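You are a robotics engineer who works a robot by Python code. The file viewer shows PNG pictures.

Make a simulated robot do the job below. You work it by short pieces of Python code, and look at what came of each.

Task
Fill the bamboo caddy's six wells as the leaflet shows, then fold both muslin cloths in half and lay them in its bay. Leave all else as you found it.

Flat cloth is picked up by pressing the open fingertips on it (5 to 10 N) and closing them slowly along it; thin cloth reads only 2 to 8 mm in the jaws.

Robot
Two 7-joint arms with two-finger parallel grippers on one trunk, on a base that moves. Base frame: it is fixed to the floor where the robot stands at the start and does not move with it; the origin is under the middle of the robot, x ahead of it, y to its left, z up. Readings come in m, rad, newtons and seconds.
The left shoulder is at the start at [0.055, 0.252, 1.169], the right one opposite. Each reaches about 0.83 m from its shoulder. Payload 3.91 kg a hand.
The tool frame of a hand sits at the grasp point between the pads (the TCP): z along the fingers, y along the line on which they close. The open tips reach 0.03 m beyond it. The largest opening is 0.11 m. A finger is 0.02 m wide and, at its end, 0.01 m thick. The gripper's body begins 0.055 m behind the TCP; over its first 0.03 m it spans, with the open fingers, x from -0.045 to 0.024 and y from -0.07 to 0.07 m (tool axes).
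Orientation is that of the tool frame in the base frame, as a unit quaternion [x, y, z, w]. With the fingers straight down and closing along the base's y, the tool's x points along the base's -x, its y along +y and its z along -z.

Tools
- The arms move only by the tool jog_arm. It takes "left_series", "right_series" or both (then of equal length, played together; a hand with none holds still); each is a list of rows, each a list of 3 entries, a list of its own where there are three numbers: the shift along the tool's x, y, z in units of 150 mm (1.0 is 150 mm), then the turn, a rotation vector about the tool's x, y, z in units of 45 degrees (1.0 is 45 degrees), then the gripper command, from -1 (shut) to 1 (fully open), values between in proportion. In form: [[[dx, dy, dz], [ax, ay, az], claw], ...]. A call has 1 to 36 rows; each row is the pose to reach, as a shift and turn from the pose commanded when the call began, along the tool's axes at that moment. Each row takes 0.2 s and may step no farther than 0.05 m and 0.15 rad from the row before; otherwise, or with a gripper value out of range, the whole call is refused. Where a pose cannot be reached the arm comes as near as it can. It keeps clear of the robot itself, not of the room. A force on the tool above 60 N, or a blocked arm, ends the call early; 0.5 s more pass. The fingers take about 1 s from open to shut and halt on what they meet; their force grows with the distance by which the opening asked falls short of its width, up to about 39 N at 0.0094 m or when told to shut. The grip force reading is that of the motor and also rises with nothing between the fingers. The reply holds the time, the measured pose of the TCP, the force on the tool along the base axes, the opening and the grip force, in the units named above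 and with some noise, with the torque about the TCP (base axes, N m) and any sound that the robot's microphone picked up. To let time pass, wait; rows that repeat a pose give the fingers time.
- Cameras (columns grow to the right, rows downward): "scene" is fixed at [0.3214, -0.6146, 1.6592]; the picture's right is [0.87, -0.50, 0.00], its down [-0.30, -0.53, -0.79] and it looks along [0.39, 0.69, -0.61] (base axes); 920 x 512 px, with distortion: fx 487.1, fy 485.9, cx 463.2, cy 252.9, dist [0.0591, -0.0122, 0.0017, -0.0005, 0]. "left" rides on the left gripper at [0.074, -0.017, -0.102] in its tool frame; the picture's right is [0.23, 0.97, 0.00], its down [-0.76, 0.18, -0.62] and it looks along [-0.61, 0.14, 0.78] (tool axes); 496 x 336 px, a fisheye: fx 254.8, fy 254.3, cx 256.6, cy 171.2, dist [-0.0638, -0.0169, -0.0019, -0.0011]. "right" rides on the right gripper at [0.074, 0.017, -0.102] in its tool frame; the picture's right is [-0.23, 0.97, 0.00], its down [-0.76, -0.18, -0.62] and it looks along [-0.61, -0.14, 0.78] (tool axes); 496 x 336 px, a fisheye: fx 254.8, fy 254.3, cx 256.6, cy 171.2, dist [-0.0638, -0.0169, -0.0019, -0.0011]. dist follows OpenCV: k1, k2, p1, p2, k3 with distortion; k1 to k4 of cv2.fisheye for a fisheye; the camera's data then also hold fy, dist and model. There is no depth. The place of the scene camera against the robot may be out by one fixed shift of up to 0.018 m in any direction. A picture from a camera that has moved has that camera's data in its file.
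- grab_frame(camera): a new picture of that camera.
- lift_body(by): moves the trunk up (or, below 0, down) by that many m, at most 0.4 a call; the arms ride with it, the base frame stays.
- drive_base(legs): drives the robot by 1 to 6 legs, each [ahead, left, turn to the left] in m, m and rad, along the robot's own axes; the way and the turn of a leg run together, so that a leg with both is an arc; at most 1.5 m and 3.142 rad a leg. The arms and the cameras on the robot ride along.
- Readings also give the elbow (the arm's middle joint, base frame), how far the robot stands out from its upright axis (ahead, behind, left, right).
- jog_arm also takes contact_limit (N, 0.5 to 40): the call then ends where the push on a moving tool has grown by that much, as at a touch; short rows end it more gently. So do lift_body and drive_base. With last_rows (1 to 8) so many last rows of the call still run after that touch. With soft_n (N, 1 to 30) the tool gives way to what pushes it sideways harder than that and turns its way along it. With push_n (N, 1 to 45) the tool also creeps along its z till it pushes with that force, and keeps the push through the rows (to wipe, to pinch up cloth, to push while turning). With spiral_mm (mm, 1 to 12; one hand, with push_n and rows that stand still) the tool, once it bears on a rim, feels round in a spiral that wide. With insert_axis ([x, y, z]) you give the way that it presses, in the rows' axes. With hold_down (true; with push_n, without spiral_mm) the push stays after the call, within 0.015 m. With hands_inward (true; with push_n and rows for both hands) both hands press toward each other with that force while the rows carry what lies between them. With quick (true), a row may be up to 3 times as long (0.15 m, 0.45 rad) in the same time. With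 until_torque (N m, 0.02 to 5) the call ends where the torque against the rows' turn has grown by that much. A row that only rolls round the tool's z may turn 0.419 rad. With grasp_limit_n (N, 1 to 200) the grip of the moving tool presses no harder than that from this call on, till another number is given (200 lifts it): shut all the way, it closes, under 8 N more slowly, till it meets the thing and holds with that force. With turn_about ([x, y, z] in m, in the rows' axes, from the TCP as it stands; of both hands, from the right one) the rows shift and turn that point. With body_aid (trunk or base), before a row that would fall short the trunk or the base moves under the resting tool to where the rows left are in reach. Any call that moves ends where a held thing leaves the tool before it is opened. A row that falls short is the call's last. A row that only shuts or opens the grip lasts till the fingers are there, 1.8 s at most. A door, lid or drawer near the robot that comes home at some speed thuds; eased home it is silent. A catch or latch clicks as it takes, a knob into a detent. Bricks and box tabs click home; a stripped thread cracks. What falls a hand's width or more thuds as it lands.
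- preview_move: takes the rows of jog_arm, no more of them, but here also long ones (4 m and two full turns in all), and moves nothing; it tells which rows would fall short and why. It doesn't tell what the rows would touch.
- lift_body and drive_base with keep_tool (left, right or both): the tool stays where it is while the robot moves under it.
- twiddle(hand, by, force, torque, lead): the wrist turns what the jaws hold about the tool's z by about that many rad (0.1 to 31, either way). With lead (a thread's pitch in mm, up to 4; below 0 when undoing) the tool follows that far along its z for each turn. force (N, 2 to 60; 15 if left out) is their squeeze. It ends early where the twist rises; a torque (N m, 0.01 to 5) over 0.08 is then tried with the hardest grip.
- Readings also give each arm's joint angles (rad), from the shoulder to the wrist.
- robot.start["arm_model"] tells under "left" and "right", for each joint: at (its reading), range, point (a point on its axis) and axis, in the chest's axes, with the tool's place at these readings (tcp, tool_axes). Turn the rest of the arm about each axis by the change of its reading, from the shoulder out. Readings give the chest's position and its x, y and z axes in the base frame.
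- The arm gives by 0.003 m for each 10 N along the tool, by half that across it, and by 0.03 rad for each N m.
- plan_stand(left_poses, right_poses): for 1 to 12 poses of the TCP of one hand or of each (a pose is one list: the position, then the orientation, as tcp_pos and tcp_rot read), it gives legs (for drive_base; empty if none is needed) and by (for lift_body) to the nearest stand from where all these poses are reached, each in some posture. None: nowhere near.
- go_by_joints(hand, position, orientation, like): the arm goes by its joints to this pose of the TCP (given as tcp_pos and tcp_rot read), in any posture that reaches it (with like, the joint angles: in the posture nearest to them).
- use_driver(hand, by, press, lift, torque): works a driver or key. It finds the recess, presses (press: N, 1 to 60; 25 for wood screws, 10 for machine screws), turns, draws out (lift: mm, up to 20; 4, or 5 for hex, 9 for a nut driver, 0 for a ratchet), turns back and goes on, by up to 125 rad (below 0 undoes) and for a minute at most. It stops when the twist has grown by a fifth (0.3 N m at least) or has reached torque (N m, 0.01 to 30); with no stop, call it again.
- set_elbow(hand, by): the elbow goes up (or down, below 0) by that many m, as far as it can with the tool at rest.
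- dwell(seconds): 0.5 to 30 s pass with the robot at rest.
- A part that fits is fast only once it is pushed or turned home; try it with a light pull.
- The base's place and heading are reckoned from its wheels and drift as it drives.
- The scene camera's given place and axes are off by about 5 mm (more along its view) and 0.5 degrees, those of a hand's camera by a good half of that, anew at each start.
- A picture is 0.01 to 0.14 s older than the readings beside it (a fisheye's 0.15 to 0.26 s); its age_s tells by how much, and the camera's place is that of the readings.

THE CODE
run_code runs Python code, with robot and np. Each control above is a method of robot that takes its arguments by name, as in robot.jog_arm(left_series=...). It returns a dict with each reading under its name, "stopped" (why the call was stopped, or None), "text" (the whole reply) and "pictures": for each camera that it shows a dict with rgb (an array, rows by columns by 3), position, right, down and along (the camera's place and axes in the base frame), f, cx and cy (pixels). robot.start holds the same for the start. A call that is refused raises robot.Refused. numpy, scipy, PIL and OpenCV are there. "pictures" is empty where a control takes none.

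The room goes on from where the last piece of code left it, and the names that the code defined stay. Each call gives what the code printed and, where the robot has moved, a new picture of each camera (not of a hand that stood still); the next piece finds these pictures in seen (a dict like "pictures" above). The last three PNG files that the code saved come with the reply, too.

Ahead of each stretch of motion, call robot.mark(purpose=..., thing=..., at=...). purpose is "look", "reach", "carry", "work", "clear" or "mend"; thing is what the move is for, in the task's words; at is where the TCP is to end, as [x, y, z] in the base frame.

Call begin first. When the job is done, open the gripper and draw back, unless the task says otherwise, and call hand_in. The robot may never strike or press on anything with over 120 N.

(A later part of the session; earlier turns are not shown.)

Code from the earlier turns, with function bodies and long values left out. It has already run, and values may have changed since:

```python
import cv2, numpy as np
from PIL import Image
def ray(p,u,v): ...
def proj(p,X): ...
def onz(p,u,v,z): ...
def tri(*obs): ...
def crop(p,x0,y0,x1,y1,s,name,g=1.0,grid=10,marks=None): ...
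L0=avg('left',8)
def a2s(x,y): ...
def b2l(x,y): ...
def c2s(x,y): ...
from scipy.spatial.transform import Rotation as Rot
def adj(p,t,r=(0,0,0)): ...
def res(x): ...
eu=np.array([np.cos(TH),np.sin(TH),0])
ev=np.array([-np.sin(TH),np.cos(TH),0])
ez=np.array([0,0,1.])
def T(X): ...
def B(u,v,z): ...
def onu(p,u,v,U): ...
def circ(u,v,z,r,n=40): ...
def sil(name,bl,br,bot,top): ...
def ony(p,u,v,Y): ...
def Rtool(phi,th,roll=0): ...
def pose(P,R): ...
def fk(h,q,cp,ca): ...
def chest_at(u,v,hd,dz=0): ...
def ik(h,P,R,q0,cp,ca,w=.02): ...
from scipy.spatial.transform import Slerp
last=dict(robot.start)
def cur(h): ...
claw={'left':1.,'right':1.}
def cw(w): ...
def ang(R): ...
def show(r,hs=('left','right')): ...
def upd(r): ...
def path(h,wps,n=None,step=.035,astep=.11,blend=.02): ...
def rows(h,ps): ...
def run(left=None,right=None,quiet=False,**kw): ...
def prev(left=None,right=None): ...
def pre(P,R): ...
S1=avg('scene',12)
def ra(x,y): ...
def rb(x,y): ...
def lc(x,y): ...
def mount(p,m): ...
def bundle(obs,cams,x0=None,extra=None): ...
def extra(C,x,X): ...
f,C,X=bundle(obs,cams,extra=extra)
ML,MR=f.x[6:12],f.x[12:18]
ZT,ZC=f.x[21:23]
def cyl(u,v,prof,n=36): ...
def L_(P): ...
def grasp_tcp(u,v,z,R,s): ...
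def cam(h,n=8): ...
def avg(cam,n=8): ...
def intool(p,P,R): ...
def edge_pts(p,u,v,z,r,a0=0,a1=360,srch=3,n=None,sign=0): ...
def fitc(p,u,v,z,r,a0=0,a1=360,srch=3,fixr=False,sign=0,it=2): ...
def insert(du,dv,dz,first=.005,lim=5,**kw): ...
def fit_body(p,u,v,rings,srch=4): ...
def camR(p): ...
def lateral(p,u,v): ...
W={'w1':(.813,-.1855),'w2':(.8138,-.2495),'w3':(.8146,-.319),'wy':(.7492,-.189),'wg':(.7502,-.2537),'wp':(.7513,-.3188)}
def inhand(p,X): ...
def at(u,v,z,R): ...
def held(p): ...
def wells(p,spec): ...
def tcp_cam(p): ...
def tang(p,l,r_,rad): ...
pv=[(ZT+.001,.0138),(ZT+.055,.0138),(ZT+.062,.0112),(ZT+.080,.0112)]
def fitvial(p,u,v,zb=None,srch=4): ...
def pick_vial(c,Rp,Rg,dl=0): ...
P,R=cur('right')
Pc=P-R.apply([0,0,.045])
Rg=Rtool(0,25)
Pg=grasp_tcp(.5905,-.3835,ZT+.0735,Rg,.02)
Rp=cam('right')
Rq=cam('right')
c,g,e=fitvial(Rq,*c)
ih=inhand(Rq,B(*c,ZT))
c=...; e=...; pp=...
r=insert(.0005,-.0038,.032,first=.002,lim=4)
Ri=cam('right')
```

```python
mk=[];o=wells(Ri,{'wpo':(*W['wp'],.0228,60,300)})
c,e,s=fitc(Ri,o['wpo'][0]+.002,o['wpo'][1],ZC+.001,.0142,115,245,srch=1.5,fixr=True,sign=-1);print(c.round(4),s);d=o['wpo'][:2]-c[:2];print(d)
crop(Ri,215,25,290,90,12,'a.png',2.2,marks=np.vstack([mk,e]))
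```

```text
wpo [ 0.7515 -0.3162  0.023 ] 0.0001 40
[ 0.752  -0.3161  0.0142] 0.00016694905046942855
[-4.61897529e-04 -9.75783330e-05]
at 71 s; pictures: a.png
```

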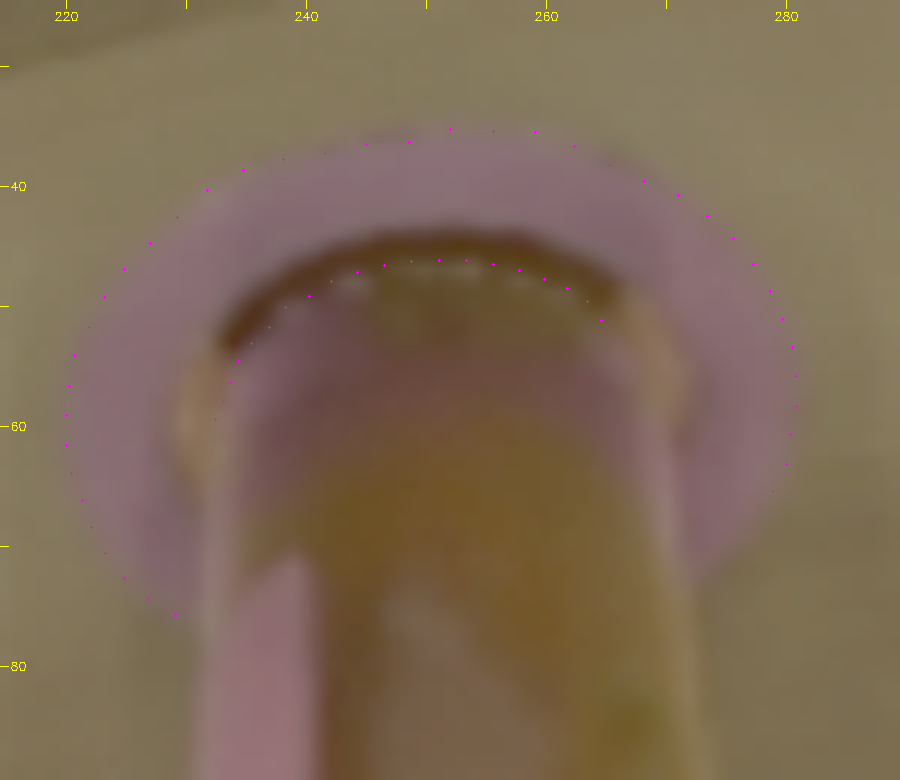

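```python
r=insert(-.0014,0,.026,first=0.,lim=4)
Ri=cam('right');print(T(held(Ri)));crop(Ri,170,10,370,200,4,'b.png',1.9)
```

```text
t 72.6 stopped stopped in row 7 (right hand): the force on the tool changed by as much as was asked; the commanded pose now lies on the row's line, as far along as the tool got
right [ 0.7405 -0.3225  0.8492] [ 0.1 25.  -0.1] F [-0.4  0.9  0.6] w 0.0255 g 15.1 q [ 1.26  0.54 -0.89  1.47  0.68 -1.38  0.67] elb [ 0.4  -0.49  0.99]
  > right joints allow a turn about the tool's z of: [3.142, -4.014]
  > stopped in row 7 (right hand): the force on the tool changed by as much as was asked; the commanded pose now lies on the row's line, as far along as the tool got
sank 0.0195
[ 0.7498 -0.319   0.758 ]
at 73 s; pictures: scene, right, b.png
```

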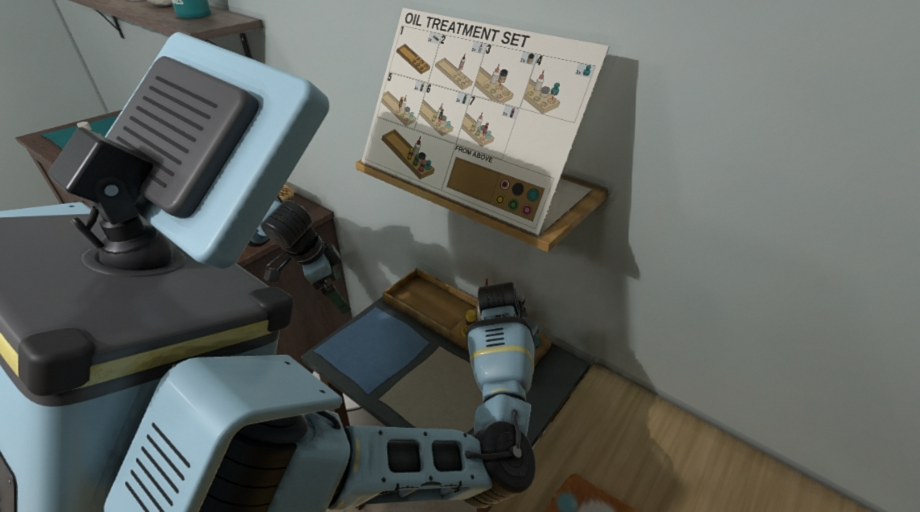

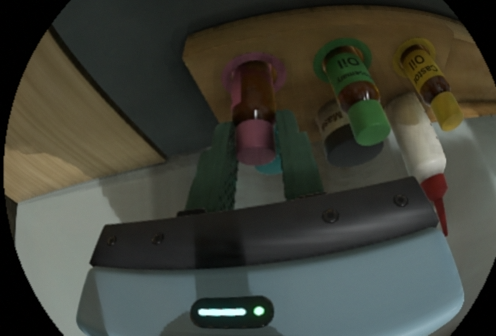

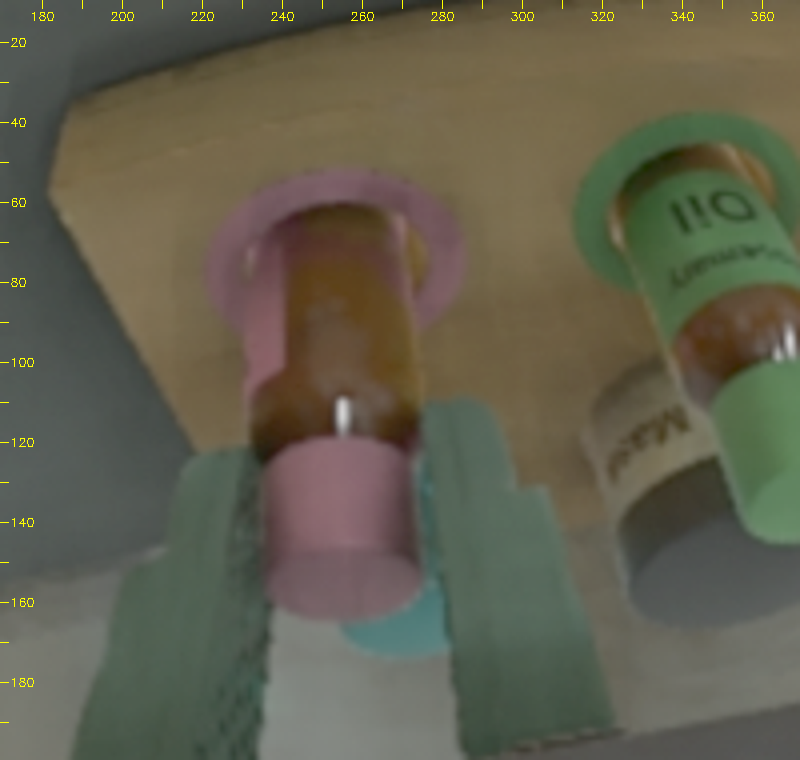

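```python
def rect(p,z,u0=.45,u1=.87,v0=-.38,v1=.12,res=.0004,name='a.png',g=1.7,marks=None):
    us=np.arange(u1,u0,-res);vs=np.arange(v1,v0,-res);V,U=np.meshgrid(vs,us)
    Xs=U.reshape(-1,1)*eu+V.reshape(-1,1)*ev+z*ez;m=proj(p,Xs).reshape(*U.shape,2).astype(np.float32)
    im=cv2.remap(p['rgb'],m[...,0],m[...,1],cv2.INTER_CUBIC);im=((im/255.)**(1/g)*255).astype(np.uint8)
    for u in np.arange(np.ceil(u0*50)/50,u1,.02):
        y=int((u1-u)/res);cv2.line(im,(0,y),(10,y),(255,255,0),1);cv2.putText(im,'%.2f'%u,(12,y+4),0,.4,(255,255,0),1)
    for v in np.arange(np.ceil(v0*50)/50,v1,.02):
        x=int((v1-v)/res);cv2.line(im,(x,0),(x,10),(255,255,0),1);cv2.putText(im,'%.2f'%v,(x-18,22),0,.4,(255,255,0),1)
    if marks is not None:
        for u,v in marks: cv2.drawMarker(im,(int((v1-v)/res),int((u1-u)/res)),(255,0,255),cv2.MARKER_CROSS,8,1)
    if name: Image.fromarray(im).save(name)
    return im
_=rect(adj(S1,f.x[:3],f.x[3:6]) if len(f.x)>20 else None,ZT+.001,name='a.png')
_=rect(mount(L0,ML),ZT+.001,name='b.png')
_=rect(adj(S1,f.x[:3],f.x[3:6]),ZC,u0=.68,v0=-.24,res=.0003,name='c.png')
```

```text
at 73 s; pictures: a.png, b.png, c.png
```

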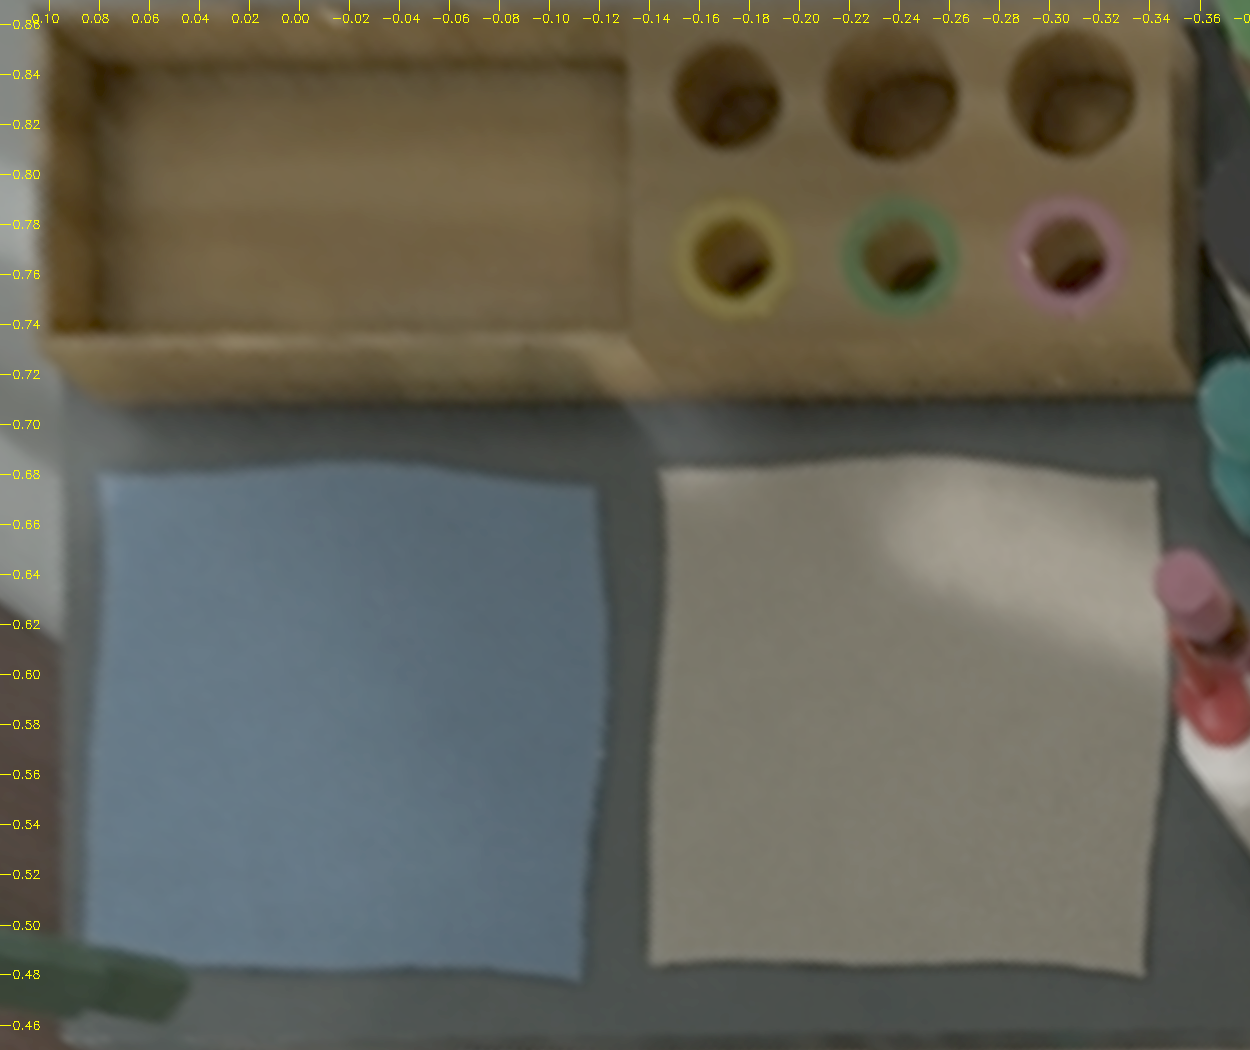

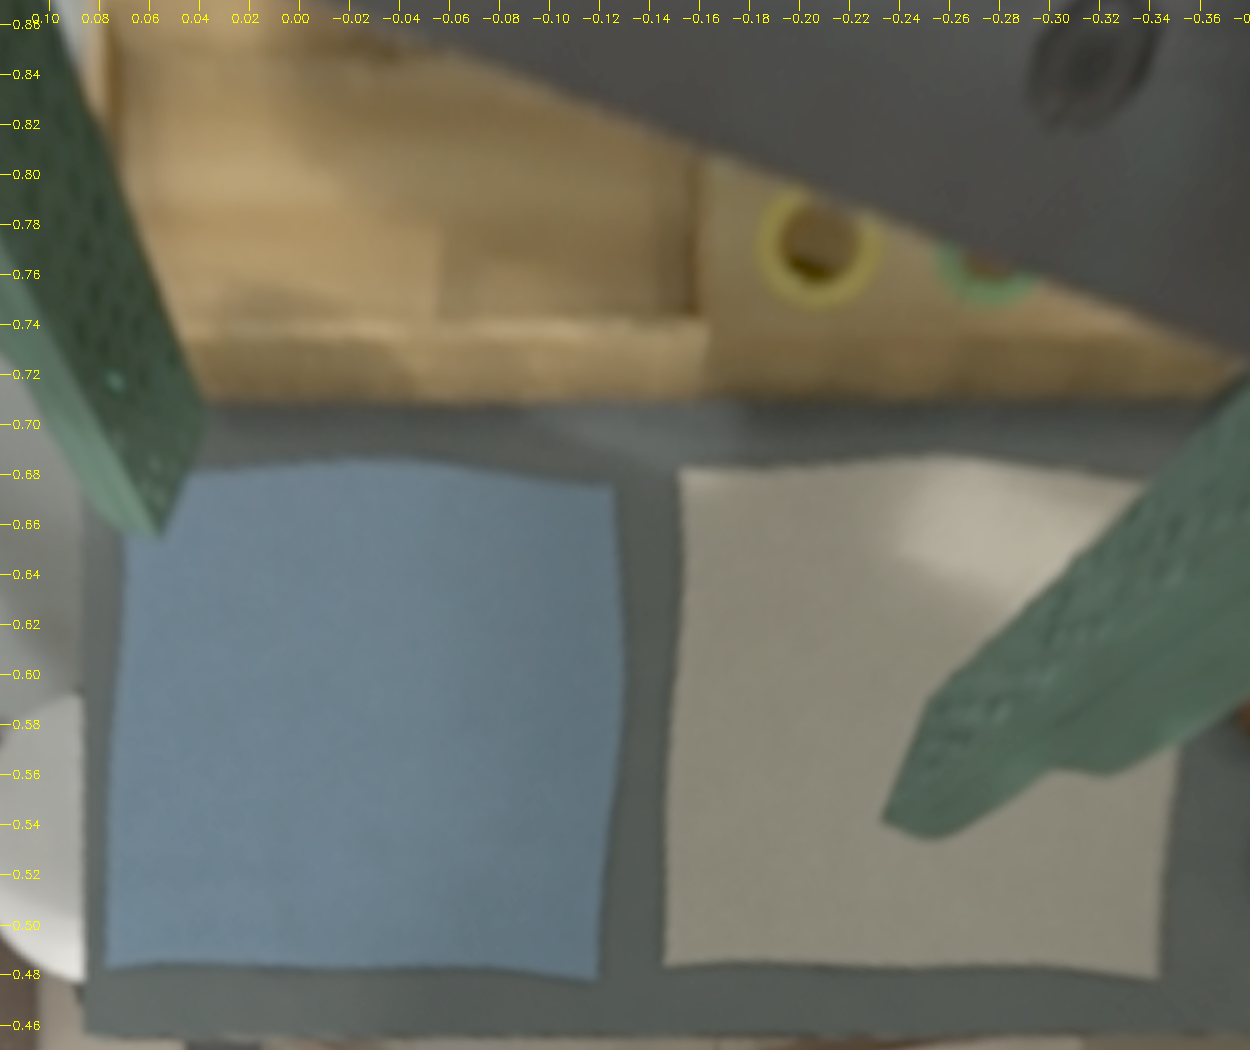

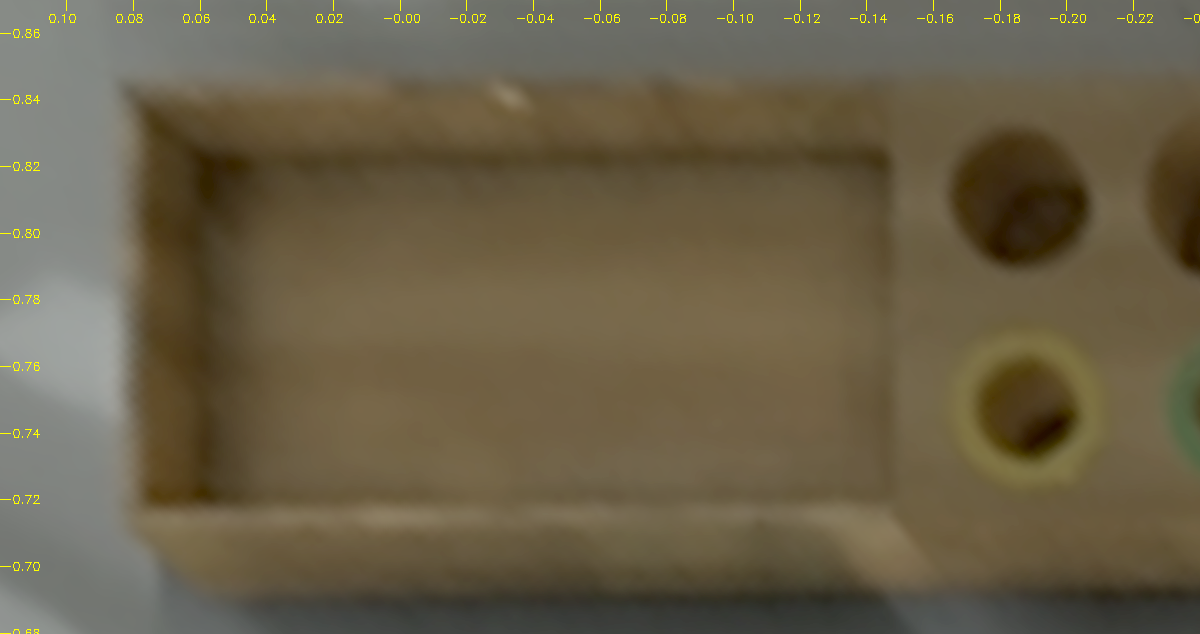

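```python
def Rc(h,al=0,yaw=0): return Rot.from_rotvec(-np.radians(al)*ev)*Rtool((90 if h=='right' else -90)+yaw,0)
def tip(u,v,z,R): return B(u,v,z)-R.apply([0,0,.03])
cp,ca=np.array(last['chest position']),last['chest axes']
for nm,(vl,vr,u,z,al) in {'beige':(-.164,-.325,.582,ZT,0),'beige up':(-.164,-.325,.6,.88,5),'blue':(.061,-.1,.58,ZT,0),'over':(.043,-.118,.80,.875,30),'A':(.043,-.118,.828,.84,30),'end':(.043,-.118,.755,.774,30)}.items():
    for h,v in(('left',vl),('right',vr)):
        R=Rc(h,al);q,e1,e2=ik(h,tip(u,v,z,R),R,last[h+'_joint angles'],cp,ca);pts=fk(h,q,cp,ca)[2]
        print(nm,h,q.round(2),round(e1,4),round(e2,3),'elb',T(pts[3]).round(2),'wr',T(pts[5]).round(2))
def seq(h,v0,v1):
    return [(tip(.582,v0,ZT,Rc(h)),Rc(h),-1),(tip(.59,v0,.88,Rc(h,5)),Rc(h,5),-1),(tip(.68,v1,.88,Rc(h,20)),Rc(h,20),-1),(tip(.82,v1,.875,Rc(h,30)),Rc(h,30),-1),(tip(.828,v1,.84,Rc(h,30)),Rc(h,30),-1),(tip(.755,v1,.774,Rc(h,30)),Rc(h,30),-1)]
P,R=cur('right');Pl,Rl=cur('left')
prev(left=[(Pl,Rl,1)]+seq('left',-.164,.043),right=[(P-R.apply([0,0,.05]),R,-1)]+seq('right',-.325,-.118))
```

```text
beige left [ 1.56 -0.05 -1.63  1.18  1.2  -1.39 -0.29] 0.0001 0.0 elb [0.47 0.12 1.04] wr [ 0.58 -0.16  0.97]
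beige right [ 1.24  0.75 -1.18  1.73  1.04 -1.51 -0.68] 0.0 0.0 elb [ 0.37 -0.55  1.  ] wr [ 0.58 -0.32  0.97]
beige up left [ 1.77 -0.   -1.53  1.38  1.28 -1.56 -0.19] 0.0 0.0 elb [0.49 0.13 1.1 ] wr [ 0.58 -0.16  1.1 ]
beige up right [ 1.4   0.79 -1.05  1.91  1.15 -1.73 -0.61] 0.0 0.0 elb [ 0.39 -0.56  1.05] wr [ 0.58 -0.32  1.1 ]
blue left [ 1.59  0.58 -1.65  1.69  1.2  -1.32 -0.4 ] 0.0 0.0 elb [0.44 0.32 1.06] wr [0.58 0.06 0.97]
blue right [ 1.34  0.19 -1.31  1.46  0.94 -1.6  -0.4 ] 0.0 0.0 elb [ 0.44 -0.37  0.98] wr [ 0.58 -0.1   0.97]
over left [ 1.83  0.4  -1.66  1.3   1.02 -1.1  -0.5 ] 0.0 0.0 elb [0.48 0.26 1.12] wr [0.69 0.04 1.07]
over right [ 1.63  0.11 -1.29  1.1   0.72 -1.31 -0.59] 0.0 0.0 elb [ 0.48 -0.35  1.06] wr [ 0.69 -0.12  1.07]
A left [ 1.77  0.3  -1.66  1.08  1.03 -1.01 -0.61] 0.0001 0.0 elb [0.49 0.23 1.1 ] wr [0.72 0.04 1.03]
A right [ 1.6   0.01 -1.26  0.83  0.7  -1.17 -0.71] 0.0001 0.0 elb [ 0.48 -0.31  1.06] wr [ 0.72 -0.12  1.03]
end left [ 1.72  0.41 -1.81  1.37  0.85 -0.97 -0.29] 0.0 0.0 elb [0.47 0.27 1.08] wr [0.64 0.04 0.96]
end right [ 1.47  0.15 -1.4   1.18  0.61 -1.2  -0.44] 0.0 0.0 elb [ 0.46 -0.36  1.01] wr [ 0.64 -0.12  0.96]
every row is in reach
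at 73 s; pictures: scene
```

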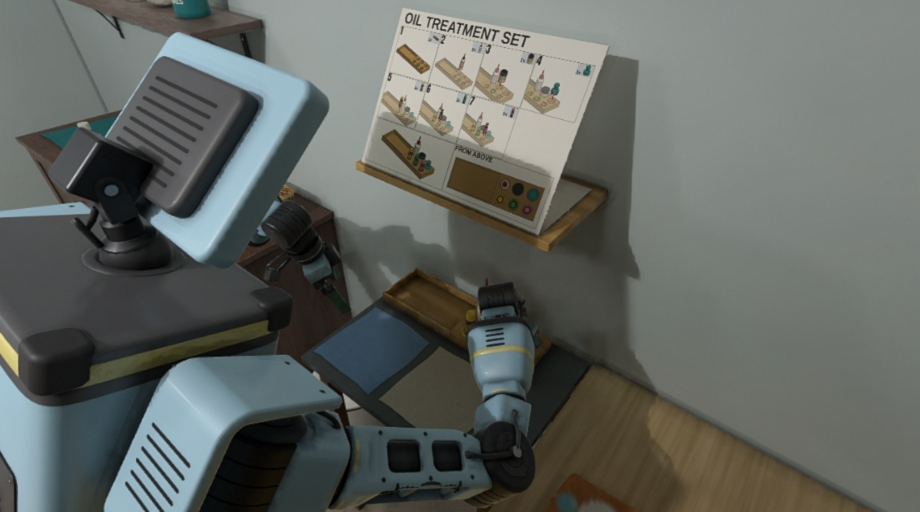

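```python
P,R=cur('right');Pc=P-R.apply([0,0,.05])
robot.mark(purpose='clear',thing='pink vial',at=L_(Pc))
r=run(right=[(P,R,cw(.042))],quiet=True)
WO=.04
RL,RR=Rc('left',0,-1.4),Rc('right',0,-1.4)
PL,PR=tip(.584,-.164,ZT+.008,RL),tip(.580,-.325,ZT+.008,RR)
robot.mark(purpose='reach',thing='beige muslin cloth',at=L_(PR))
rp_=path('right',[(Pc,R,.042),(B(.63,-.325,.88),Rtool(50,12),WO),(PR+ez*.03,RR,WO),(PR,RR,WO)],n=20,blend=.015)
lp_=path('left',[(B(.57,-.08,.89),Rtool(-65,8),.07),(PL+ez*.03,RL,WO),(PL,RL,WO)],n=20,blend=.015)
prev(lp_,rp_);r=run(lp_,rp_)
Lc=cam('left');Rc_=cam('right')
a=rect(Lc,ZT+.001,u0=.45,u1=.72,v0=-.38,v1=-.1,res=.0005,name=None,marks=[(.584,-.164),(.58,-.325)]);b=rect(Rc_,ZT+.001,u0=.45,u1=.72,v0=-.38,v1=-.1,res=.0005,name=None,marks=[(.584,-.164),(.58,-.325)])
Image.fromarray(np.hstack([a,b])).save('a.png')
```

```text
every row is in reach
t 77.6 stopped None
left [ 0.5827 -0.1649  0.7876] [-91.4  -0.   -0.2] F [ 0.   0.3 -0.4] w 0.0405 g 0.1 q [ 1.6  -0.05 -1.66  1.19  1.24 -1.38 -0.3 ] elb [0.48 0.12 1.05]
right [ 0.5775 -0.3226  0.7886] [88.3  0.3  0. ] F [-0.1  0.1 -0.1] w 0.0402 g 0.1 q [ 1.23  0.75 -1.14  1.76  1.04 -1.54 -0.64] elb [ 0.37 -0.55  1.  ]
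  > left joints allow a turn about the tool's z of: [2.618, -3.665]
  > right joints allow a turn about the tool's z of: [4.189, -2.443]
at 78 s; pictures: scene, right, left, a.png
```

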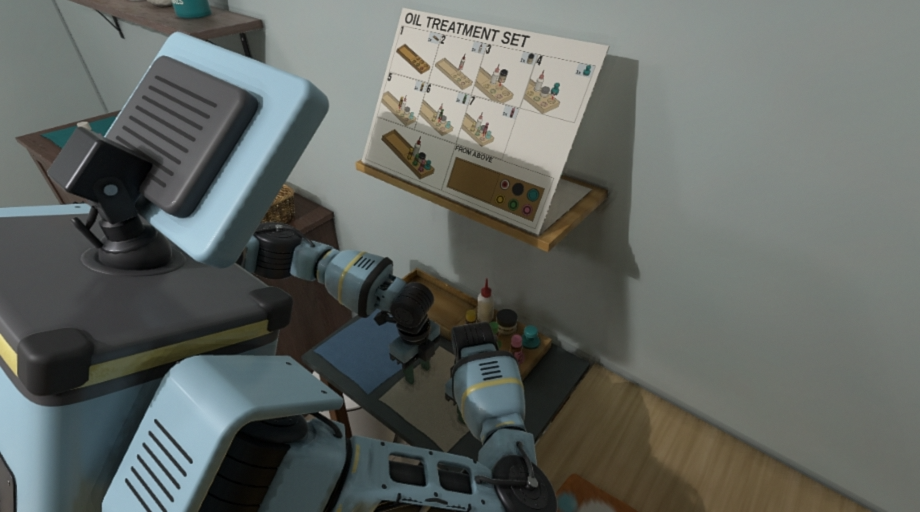

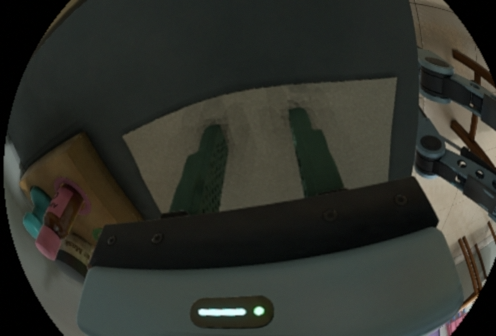

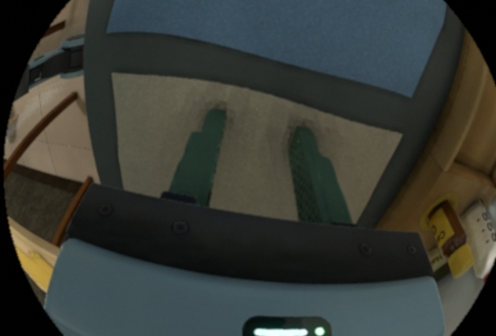

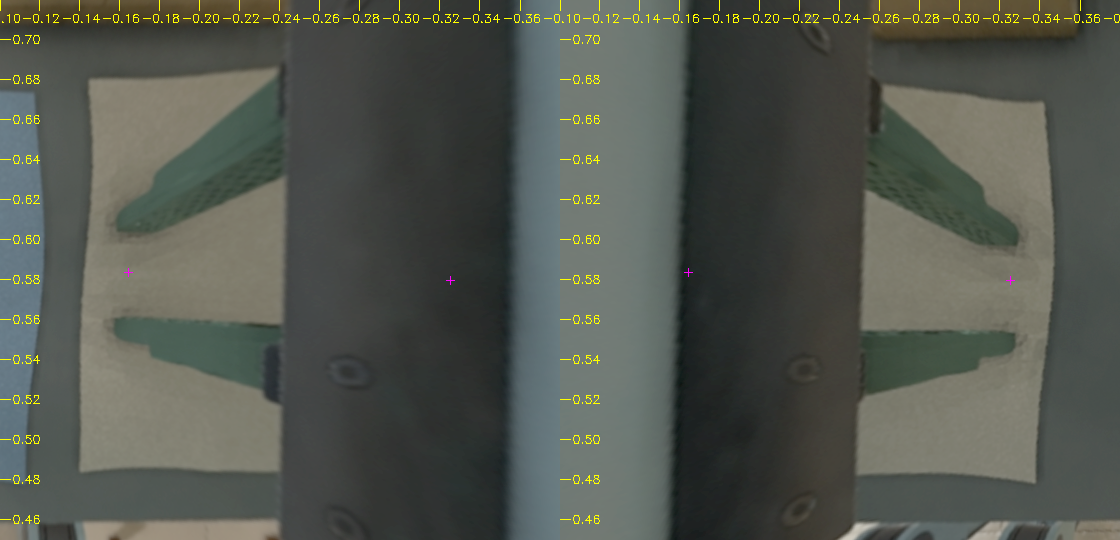

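```python
robot.mark(purpose='work',thing='beige muslin cloth',at=L_(PR-ez*.008))
Pl,Rl=cur('left');Pr,Rr=cur('right')
r=run([(Pl+eu*.001,Rl,cw(WO))]*4,[(Pr,Rr,cw(WO))]*4,push_n=7,grasp_limit_n=200)
print(r['left_ft_torque'],r['right_ft_torque'])
if min(r['left_ft_force'][2],r['right_ft_force'][2])>4:
    Pl,Rl=cur('left');Pr,Rr=cur('right');ws=[cw(w) for w in np.linspace(WO,0,10)[1:]]+[-1.]
    r=run([(Pl,Rl,c_) for c_ in ws],[(Pr,Rr,c_) for c_ in ws],push_n=7)
Sn=avg('scene',6);crop(Sn,290,250,560,480,4,'a.png',1.7)
```

```text
t 78.7 stopped None
left [ 0.5828 -0.1635  0.7814] [-91.3  -0.2   0. ] F [-0.7  1.8  8.1] w 0.0396 g 0.1 q [ 1.59 -0.06 -1.66  1.17  1.23 -1.36 -0.31] elb [0.48 0.11 1.04]
right [ 0.5787 -0.3209  0.7811] [88.3  0.1  0.1] F [ 0.  -2.2 11. ] w 0.0401 g 0.0 q [ 1.22  0.74 -1.15  1.74  1.02 -1.53 -0.65] elb [ 0.37 -0.54  1.  ]
  > left joints allow a turn about the tool's z of: [2.618, -3.665]
  > right joints allow a turn about the tool's z of: [4.363, -2.443]
[0.04, 0.06, 0.0] [-0.16, 0.01, 0.03]
t 82.8 stopped None
left [ 0.5833 -0.1652  0.7825] [-91.3   0.    0. ] F [ 0.2 -0.6  5.8] w 0.0026 g 39.4 q [ 1.59 -0.06 -1.66  1.17  1.23 -1.37 -0.31] elb [0.48 0.11 1.04]
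right [ 0.5802 -0.3216  0.7815] [88.5  0.   0. ] F [-1.6  0.9  8.1] w 0.0023 g 38.8 q [ 1.22  0.74 -1.15  1.74  1.02 -1.53 -0.65] elb [ 0.37 -0.55  1.  ]
  > left joints allow a turn about the tool's z of: [2.618, -3.665]
  > right joints allow a turn about the tool's z of: [4.363, -2.443]
at 83 s; pictures: scene, right, left, a.png
```

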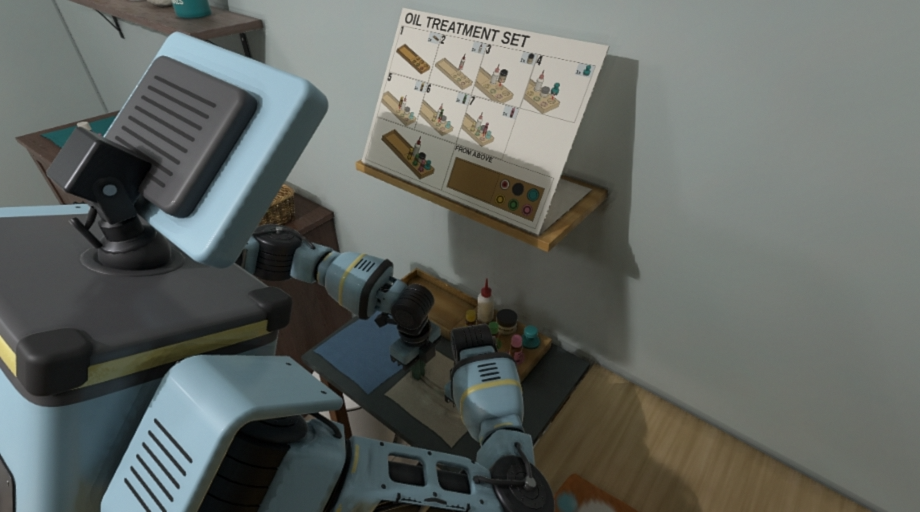

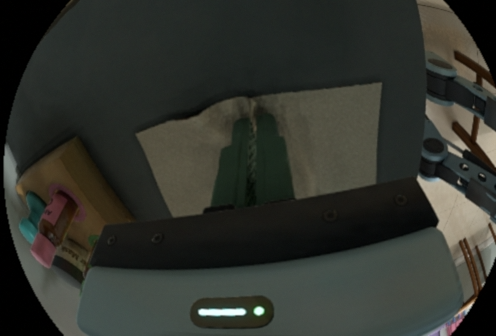

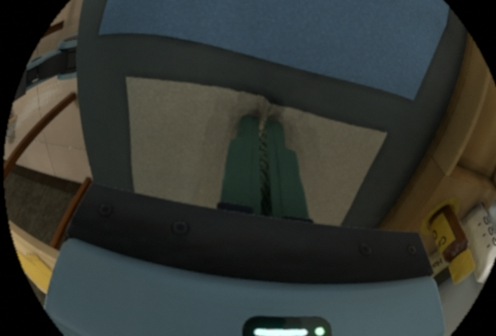

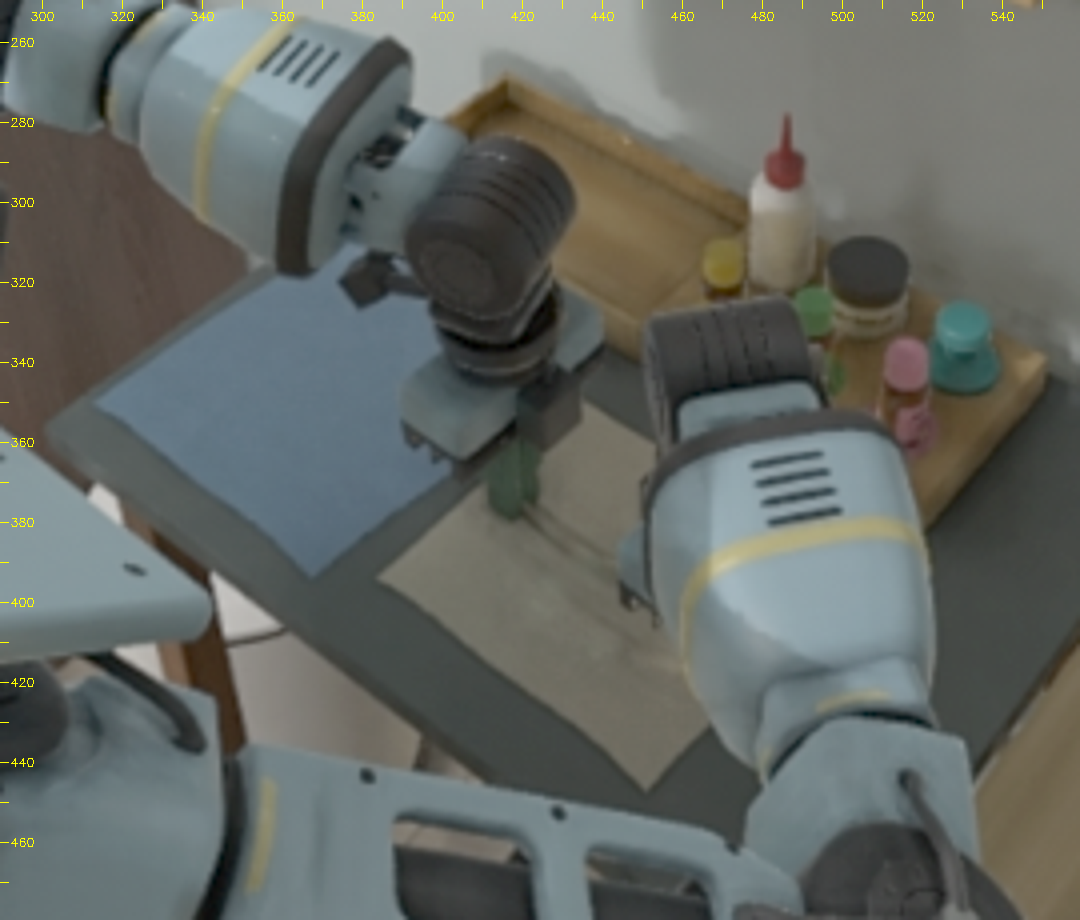

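```python
Lc=cam('left');Rc_=cam('right')
a=rect(Lc,ZT+.001,u0=.45,u1=.72,v0=-.38,v1=-.1,res=.0005,name=None);b=rect(Rc_,ZT+.001,u0=.45,u1=.72,v0=-.38,v1=-.1,res=.0005,name=None)
Image.fromarray(np.hstack([a,b])).save('a.png')
def tipof(h): P,R=cur(h);return T(P+R.apply([0,0,.03]))
tl,tr=tipof('left'),tipof('right');sep=np.hypot(*(tl-tr)[:2]);print(tl,tr,sep)
def two(wps,n,sep,w=None,**kw):
    """wps: (u,v,z,tilt,yaw) of the midpoint between the fingertips"""
    out=[]
    for h,s in(('left',1),('right',-1)):
        o=[]
        for u,v,z,al,yaw in wps:
            R=Rc(h,al,yaw);y=np.radians(yaw);o.append((tip(u-s*sep/2*np.sin(y),v+s*sep/2*np.cos(y),z,R),R,w))
        out.append(o)
    # one common timing for both hands
    P0=[cur(h) for h in('left','right')];Ps=[np.array([P0[i][0]]+[q[0] for q in out[i]]) for i in(0,1)]
    Ls=np.linalg.norm(np.diff((Ps[0]+Ps[1])/2,axis=0),axis=1)*np.array(kw.get('wt',1.));s=np.r_[0,np.cumsum(Ls)];tot=s[-1]
    x=np.arange(1,n+1)/n;a=min(.5,kw.get('ease',3.)/n);e=np.where(x<a,x*x/(2*a),np.where(x>1-a,1-a-(1-x)**2/(2*a),x-a/2))/(1-a)
    res=[]
    for i,h in enumerate(('left','right')):
        sl=Slerp(s,Rot.concatenate([P0[i][1]]+[q[1] for q in out[i]]));o=[]
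        for t in np.clip(e*tot,0,tot):
            b=min(kw.get('blend',.025),t,tot-t);ts=t+np.linspace(-b,b,9)
            o.append((np.array([np.interp(ts,s,Ps[i][:,k]).mean() for k in range(3)]),sl(t),claw[h] if w is None else cw(w)))
        res.append(o)
    return res
m=(tl+tr)/2;SEP=sep-.002;VB=-.037
robot.mark(purpose='work',thing='beige muslin cloth',at=L_(tip(m[0],m[1]-SEP/2,.872,Rc('right'))))
lp_,rp_=two([(m[0],m[1],.872,0,-1.4)],9,SEP)
r=run(lp_,rp_)
Sn=avg('scene',6);crop(Sn,290,250,560,480,4,'b.png',1.7)
```

```text
[ 0.5833 -0.1652  0.7525] [ 0.5802 -0.3216  0.7515] 0.15643071948949155
t 84.9 stopped None
left [ 0.5841 -0.1662  0.8976] [-91.3  -0.2  -0.1] F [ 0.7 -0.3 -0.2] w 0.0023 g 39.2 q [ 1.76 -0.02 -1.54  1.34  1.35 -1.56 -0.23] elb [0.49 0.13 1.1 ]
right [ 0.5789 -0.3193  0.8995] [88.3 -0.2  0.3] F [ 0.6  0.2 -0.3] w 0.0024 g 38.4 q [ 1.37  0.78 -1.04  1.91  1.2  -1.78 -0.56] elb [ 0.39 -0.56  1.04]
  > left joints allow a turn about the tool's z of: [2.793, -3.316]
  > right joints allow a turn about the tool's z of: [3.665, -2.443]
at 86 s; pictures: scene, right, left, a.png, b.png
```

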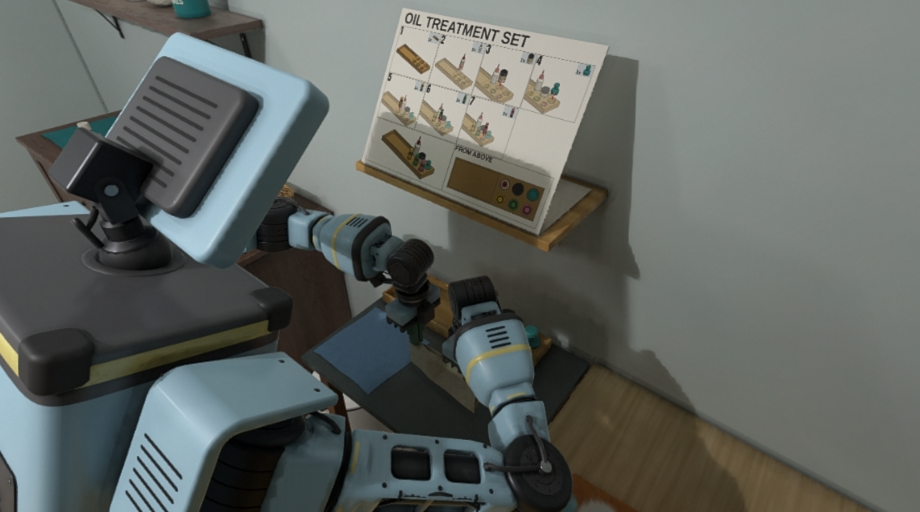

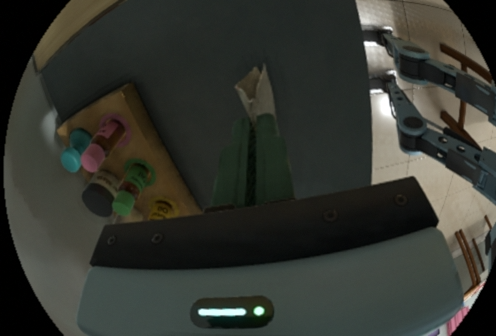

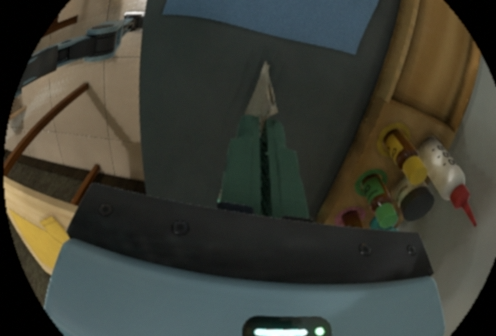

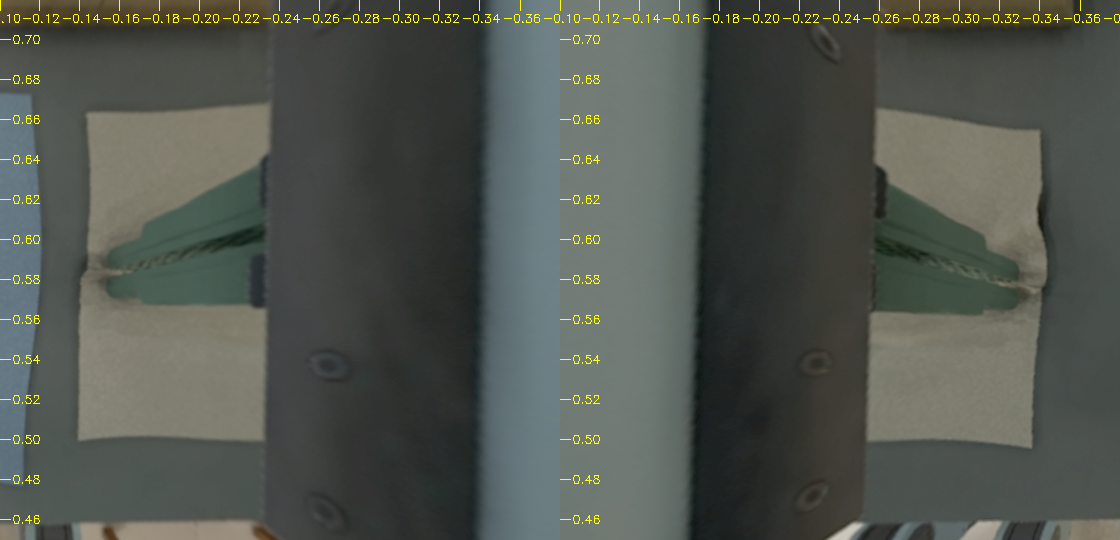

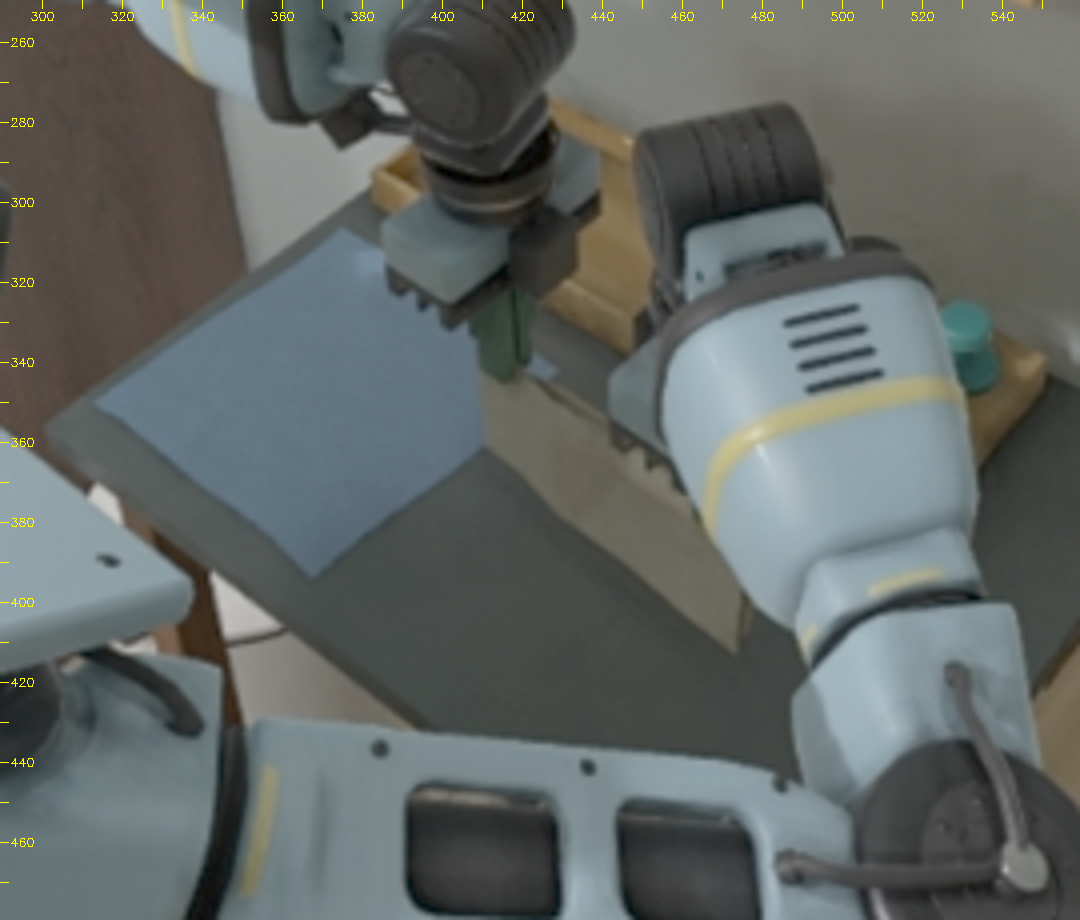

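```python
Lc=cam('left');Rc_=cam('right');Sx=adj(Sn,f.x[:3],f.x[3:6])
for a_ in(tri((Sx,410.5,361),(Lc,266,61)),tri((Sx,473.5,413),(Rc_,264.5,65))): print(T(a_[0]),a_[1])
print(tipof('left'),tipof('right'))
robot.mark(purpose='carry',thing='beige muslin cloth',at=L_(tip(.755,VB-SEP/2,.774,Rc('right',30))))
lp_,rp_=two([(.64,-.06,.882,8,0),(.72,VB,.885,20,.8),(.805,VB,.878,30,.8),(.822,VB,.852,30,.8)],20,SEP,blend=.025,wt=[1,1,1.2,1.6])
prev(lp_,rp_);r=run(lp_,rp_)
Lc=cam('left');Rc_=cam('right');Sn=avg('scene',6);crop(Sn,340,200,560,380,5,'b.png',1.7)
crop(Lc,150,0,400,200,4,'a.png',1.8);crop(Rc_,130,0,380,200,4,'c.png',1.8)
```

```text
[ 0.5865 -0.1426  0.7821] [0.0002, 0.0002]
[ 0.5647 -0.3379  0.7891] [0.0028, 0.0028]
[ 0.584  -0.1661  0.8676] [ 0.5787 -0.3194  0.8695]
every row is in reach
t 90.4 stopped None
left [0.8061 0.0417 0.8764] [-88.8   0.8  29.9] F [-0.1 -0.3 -0.9] w 0.0025 g 39.2 q [ 1.74  0.33 -1.56  1.14  0.96 -1.08 -0.6 ] elb [0.48 0.24 1.09]
right [ 0.8048 -0.1156  0.8781] [ 91.2  -0.1 -30. ] F [-0.3  0.1  0.1] w 0.0024 g 39.3 q [ 1.6   0.03 -1.24  0.91  0.69 -1.22 -0.71] elb [ 0.48 -0.32  1.06]
  > left joints allow a turn about the tool's z of: [2.443, -4.363]
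  > right joints allow a turn about the tool's z of: [4.189, -2.443]
at 92 s; pictures: scene, right, left, b.png, a.png, c.png
```

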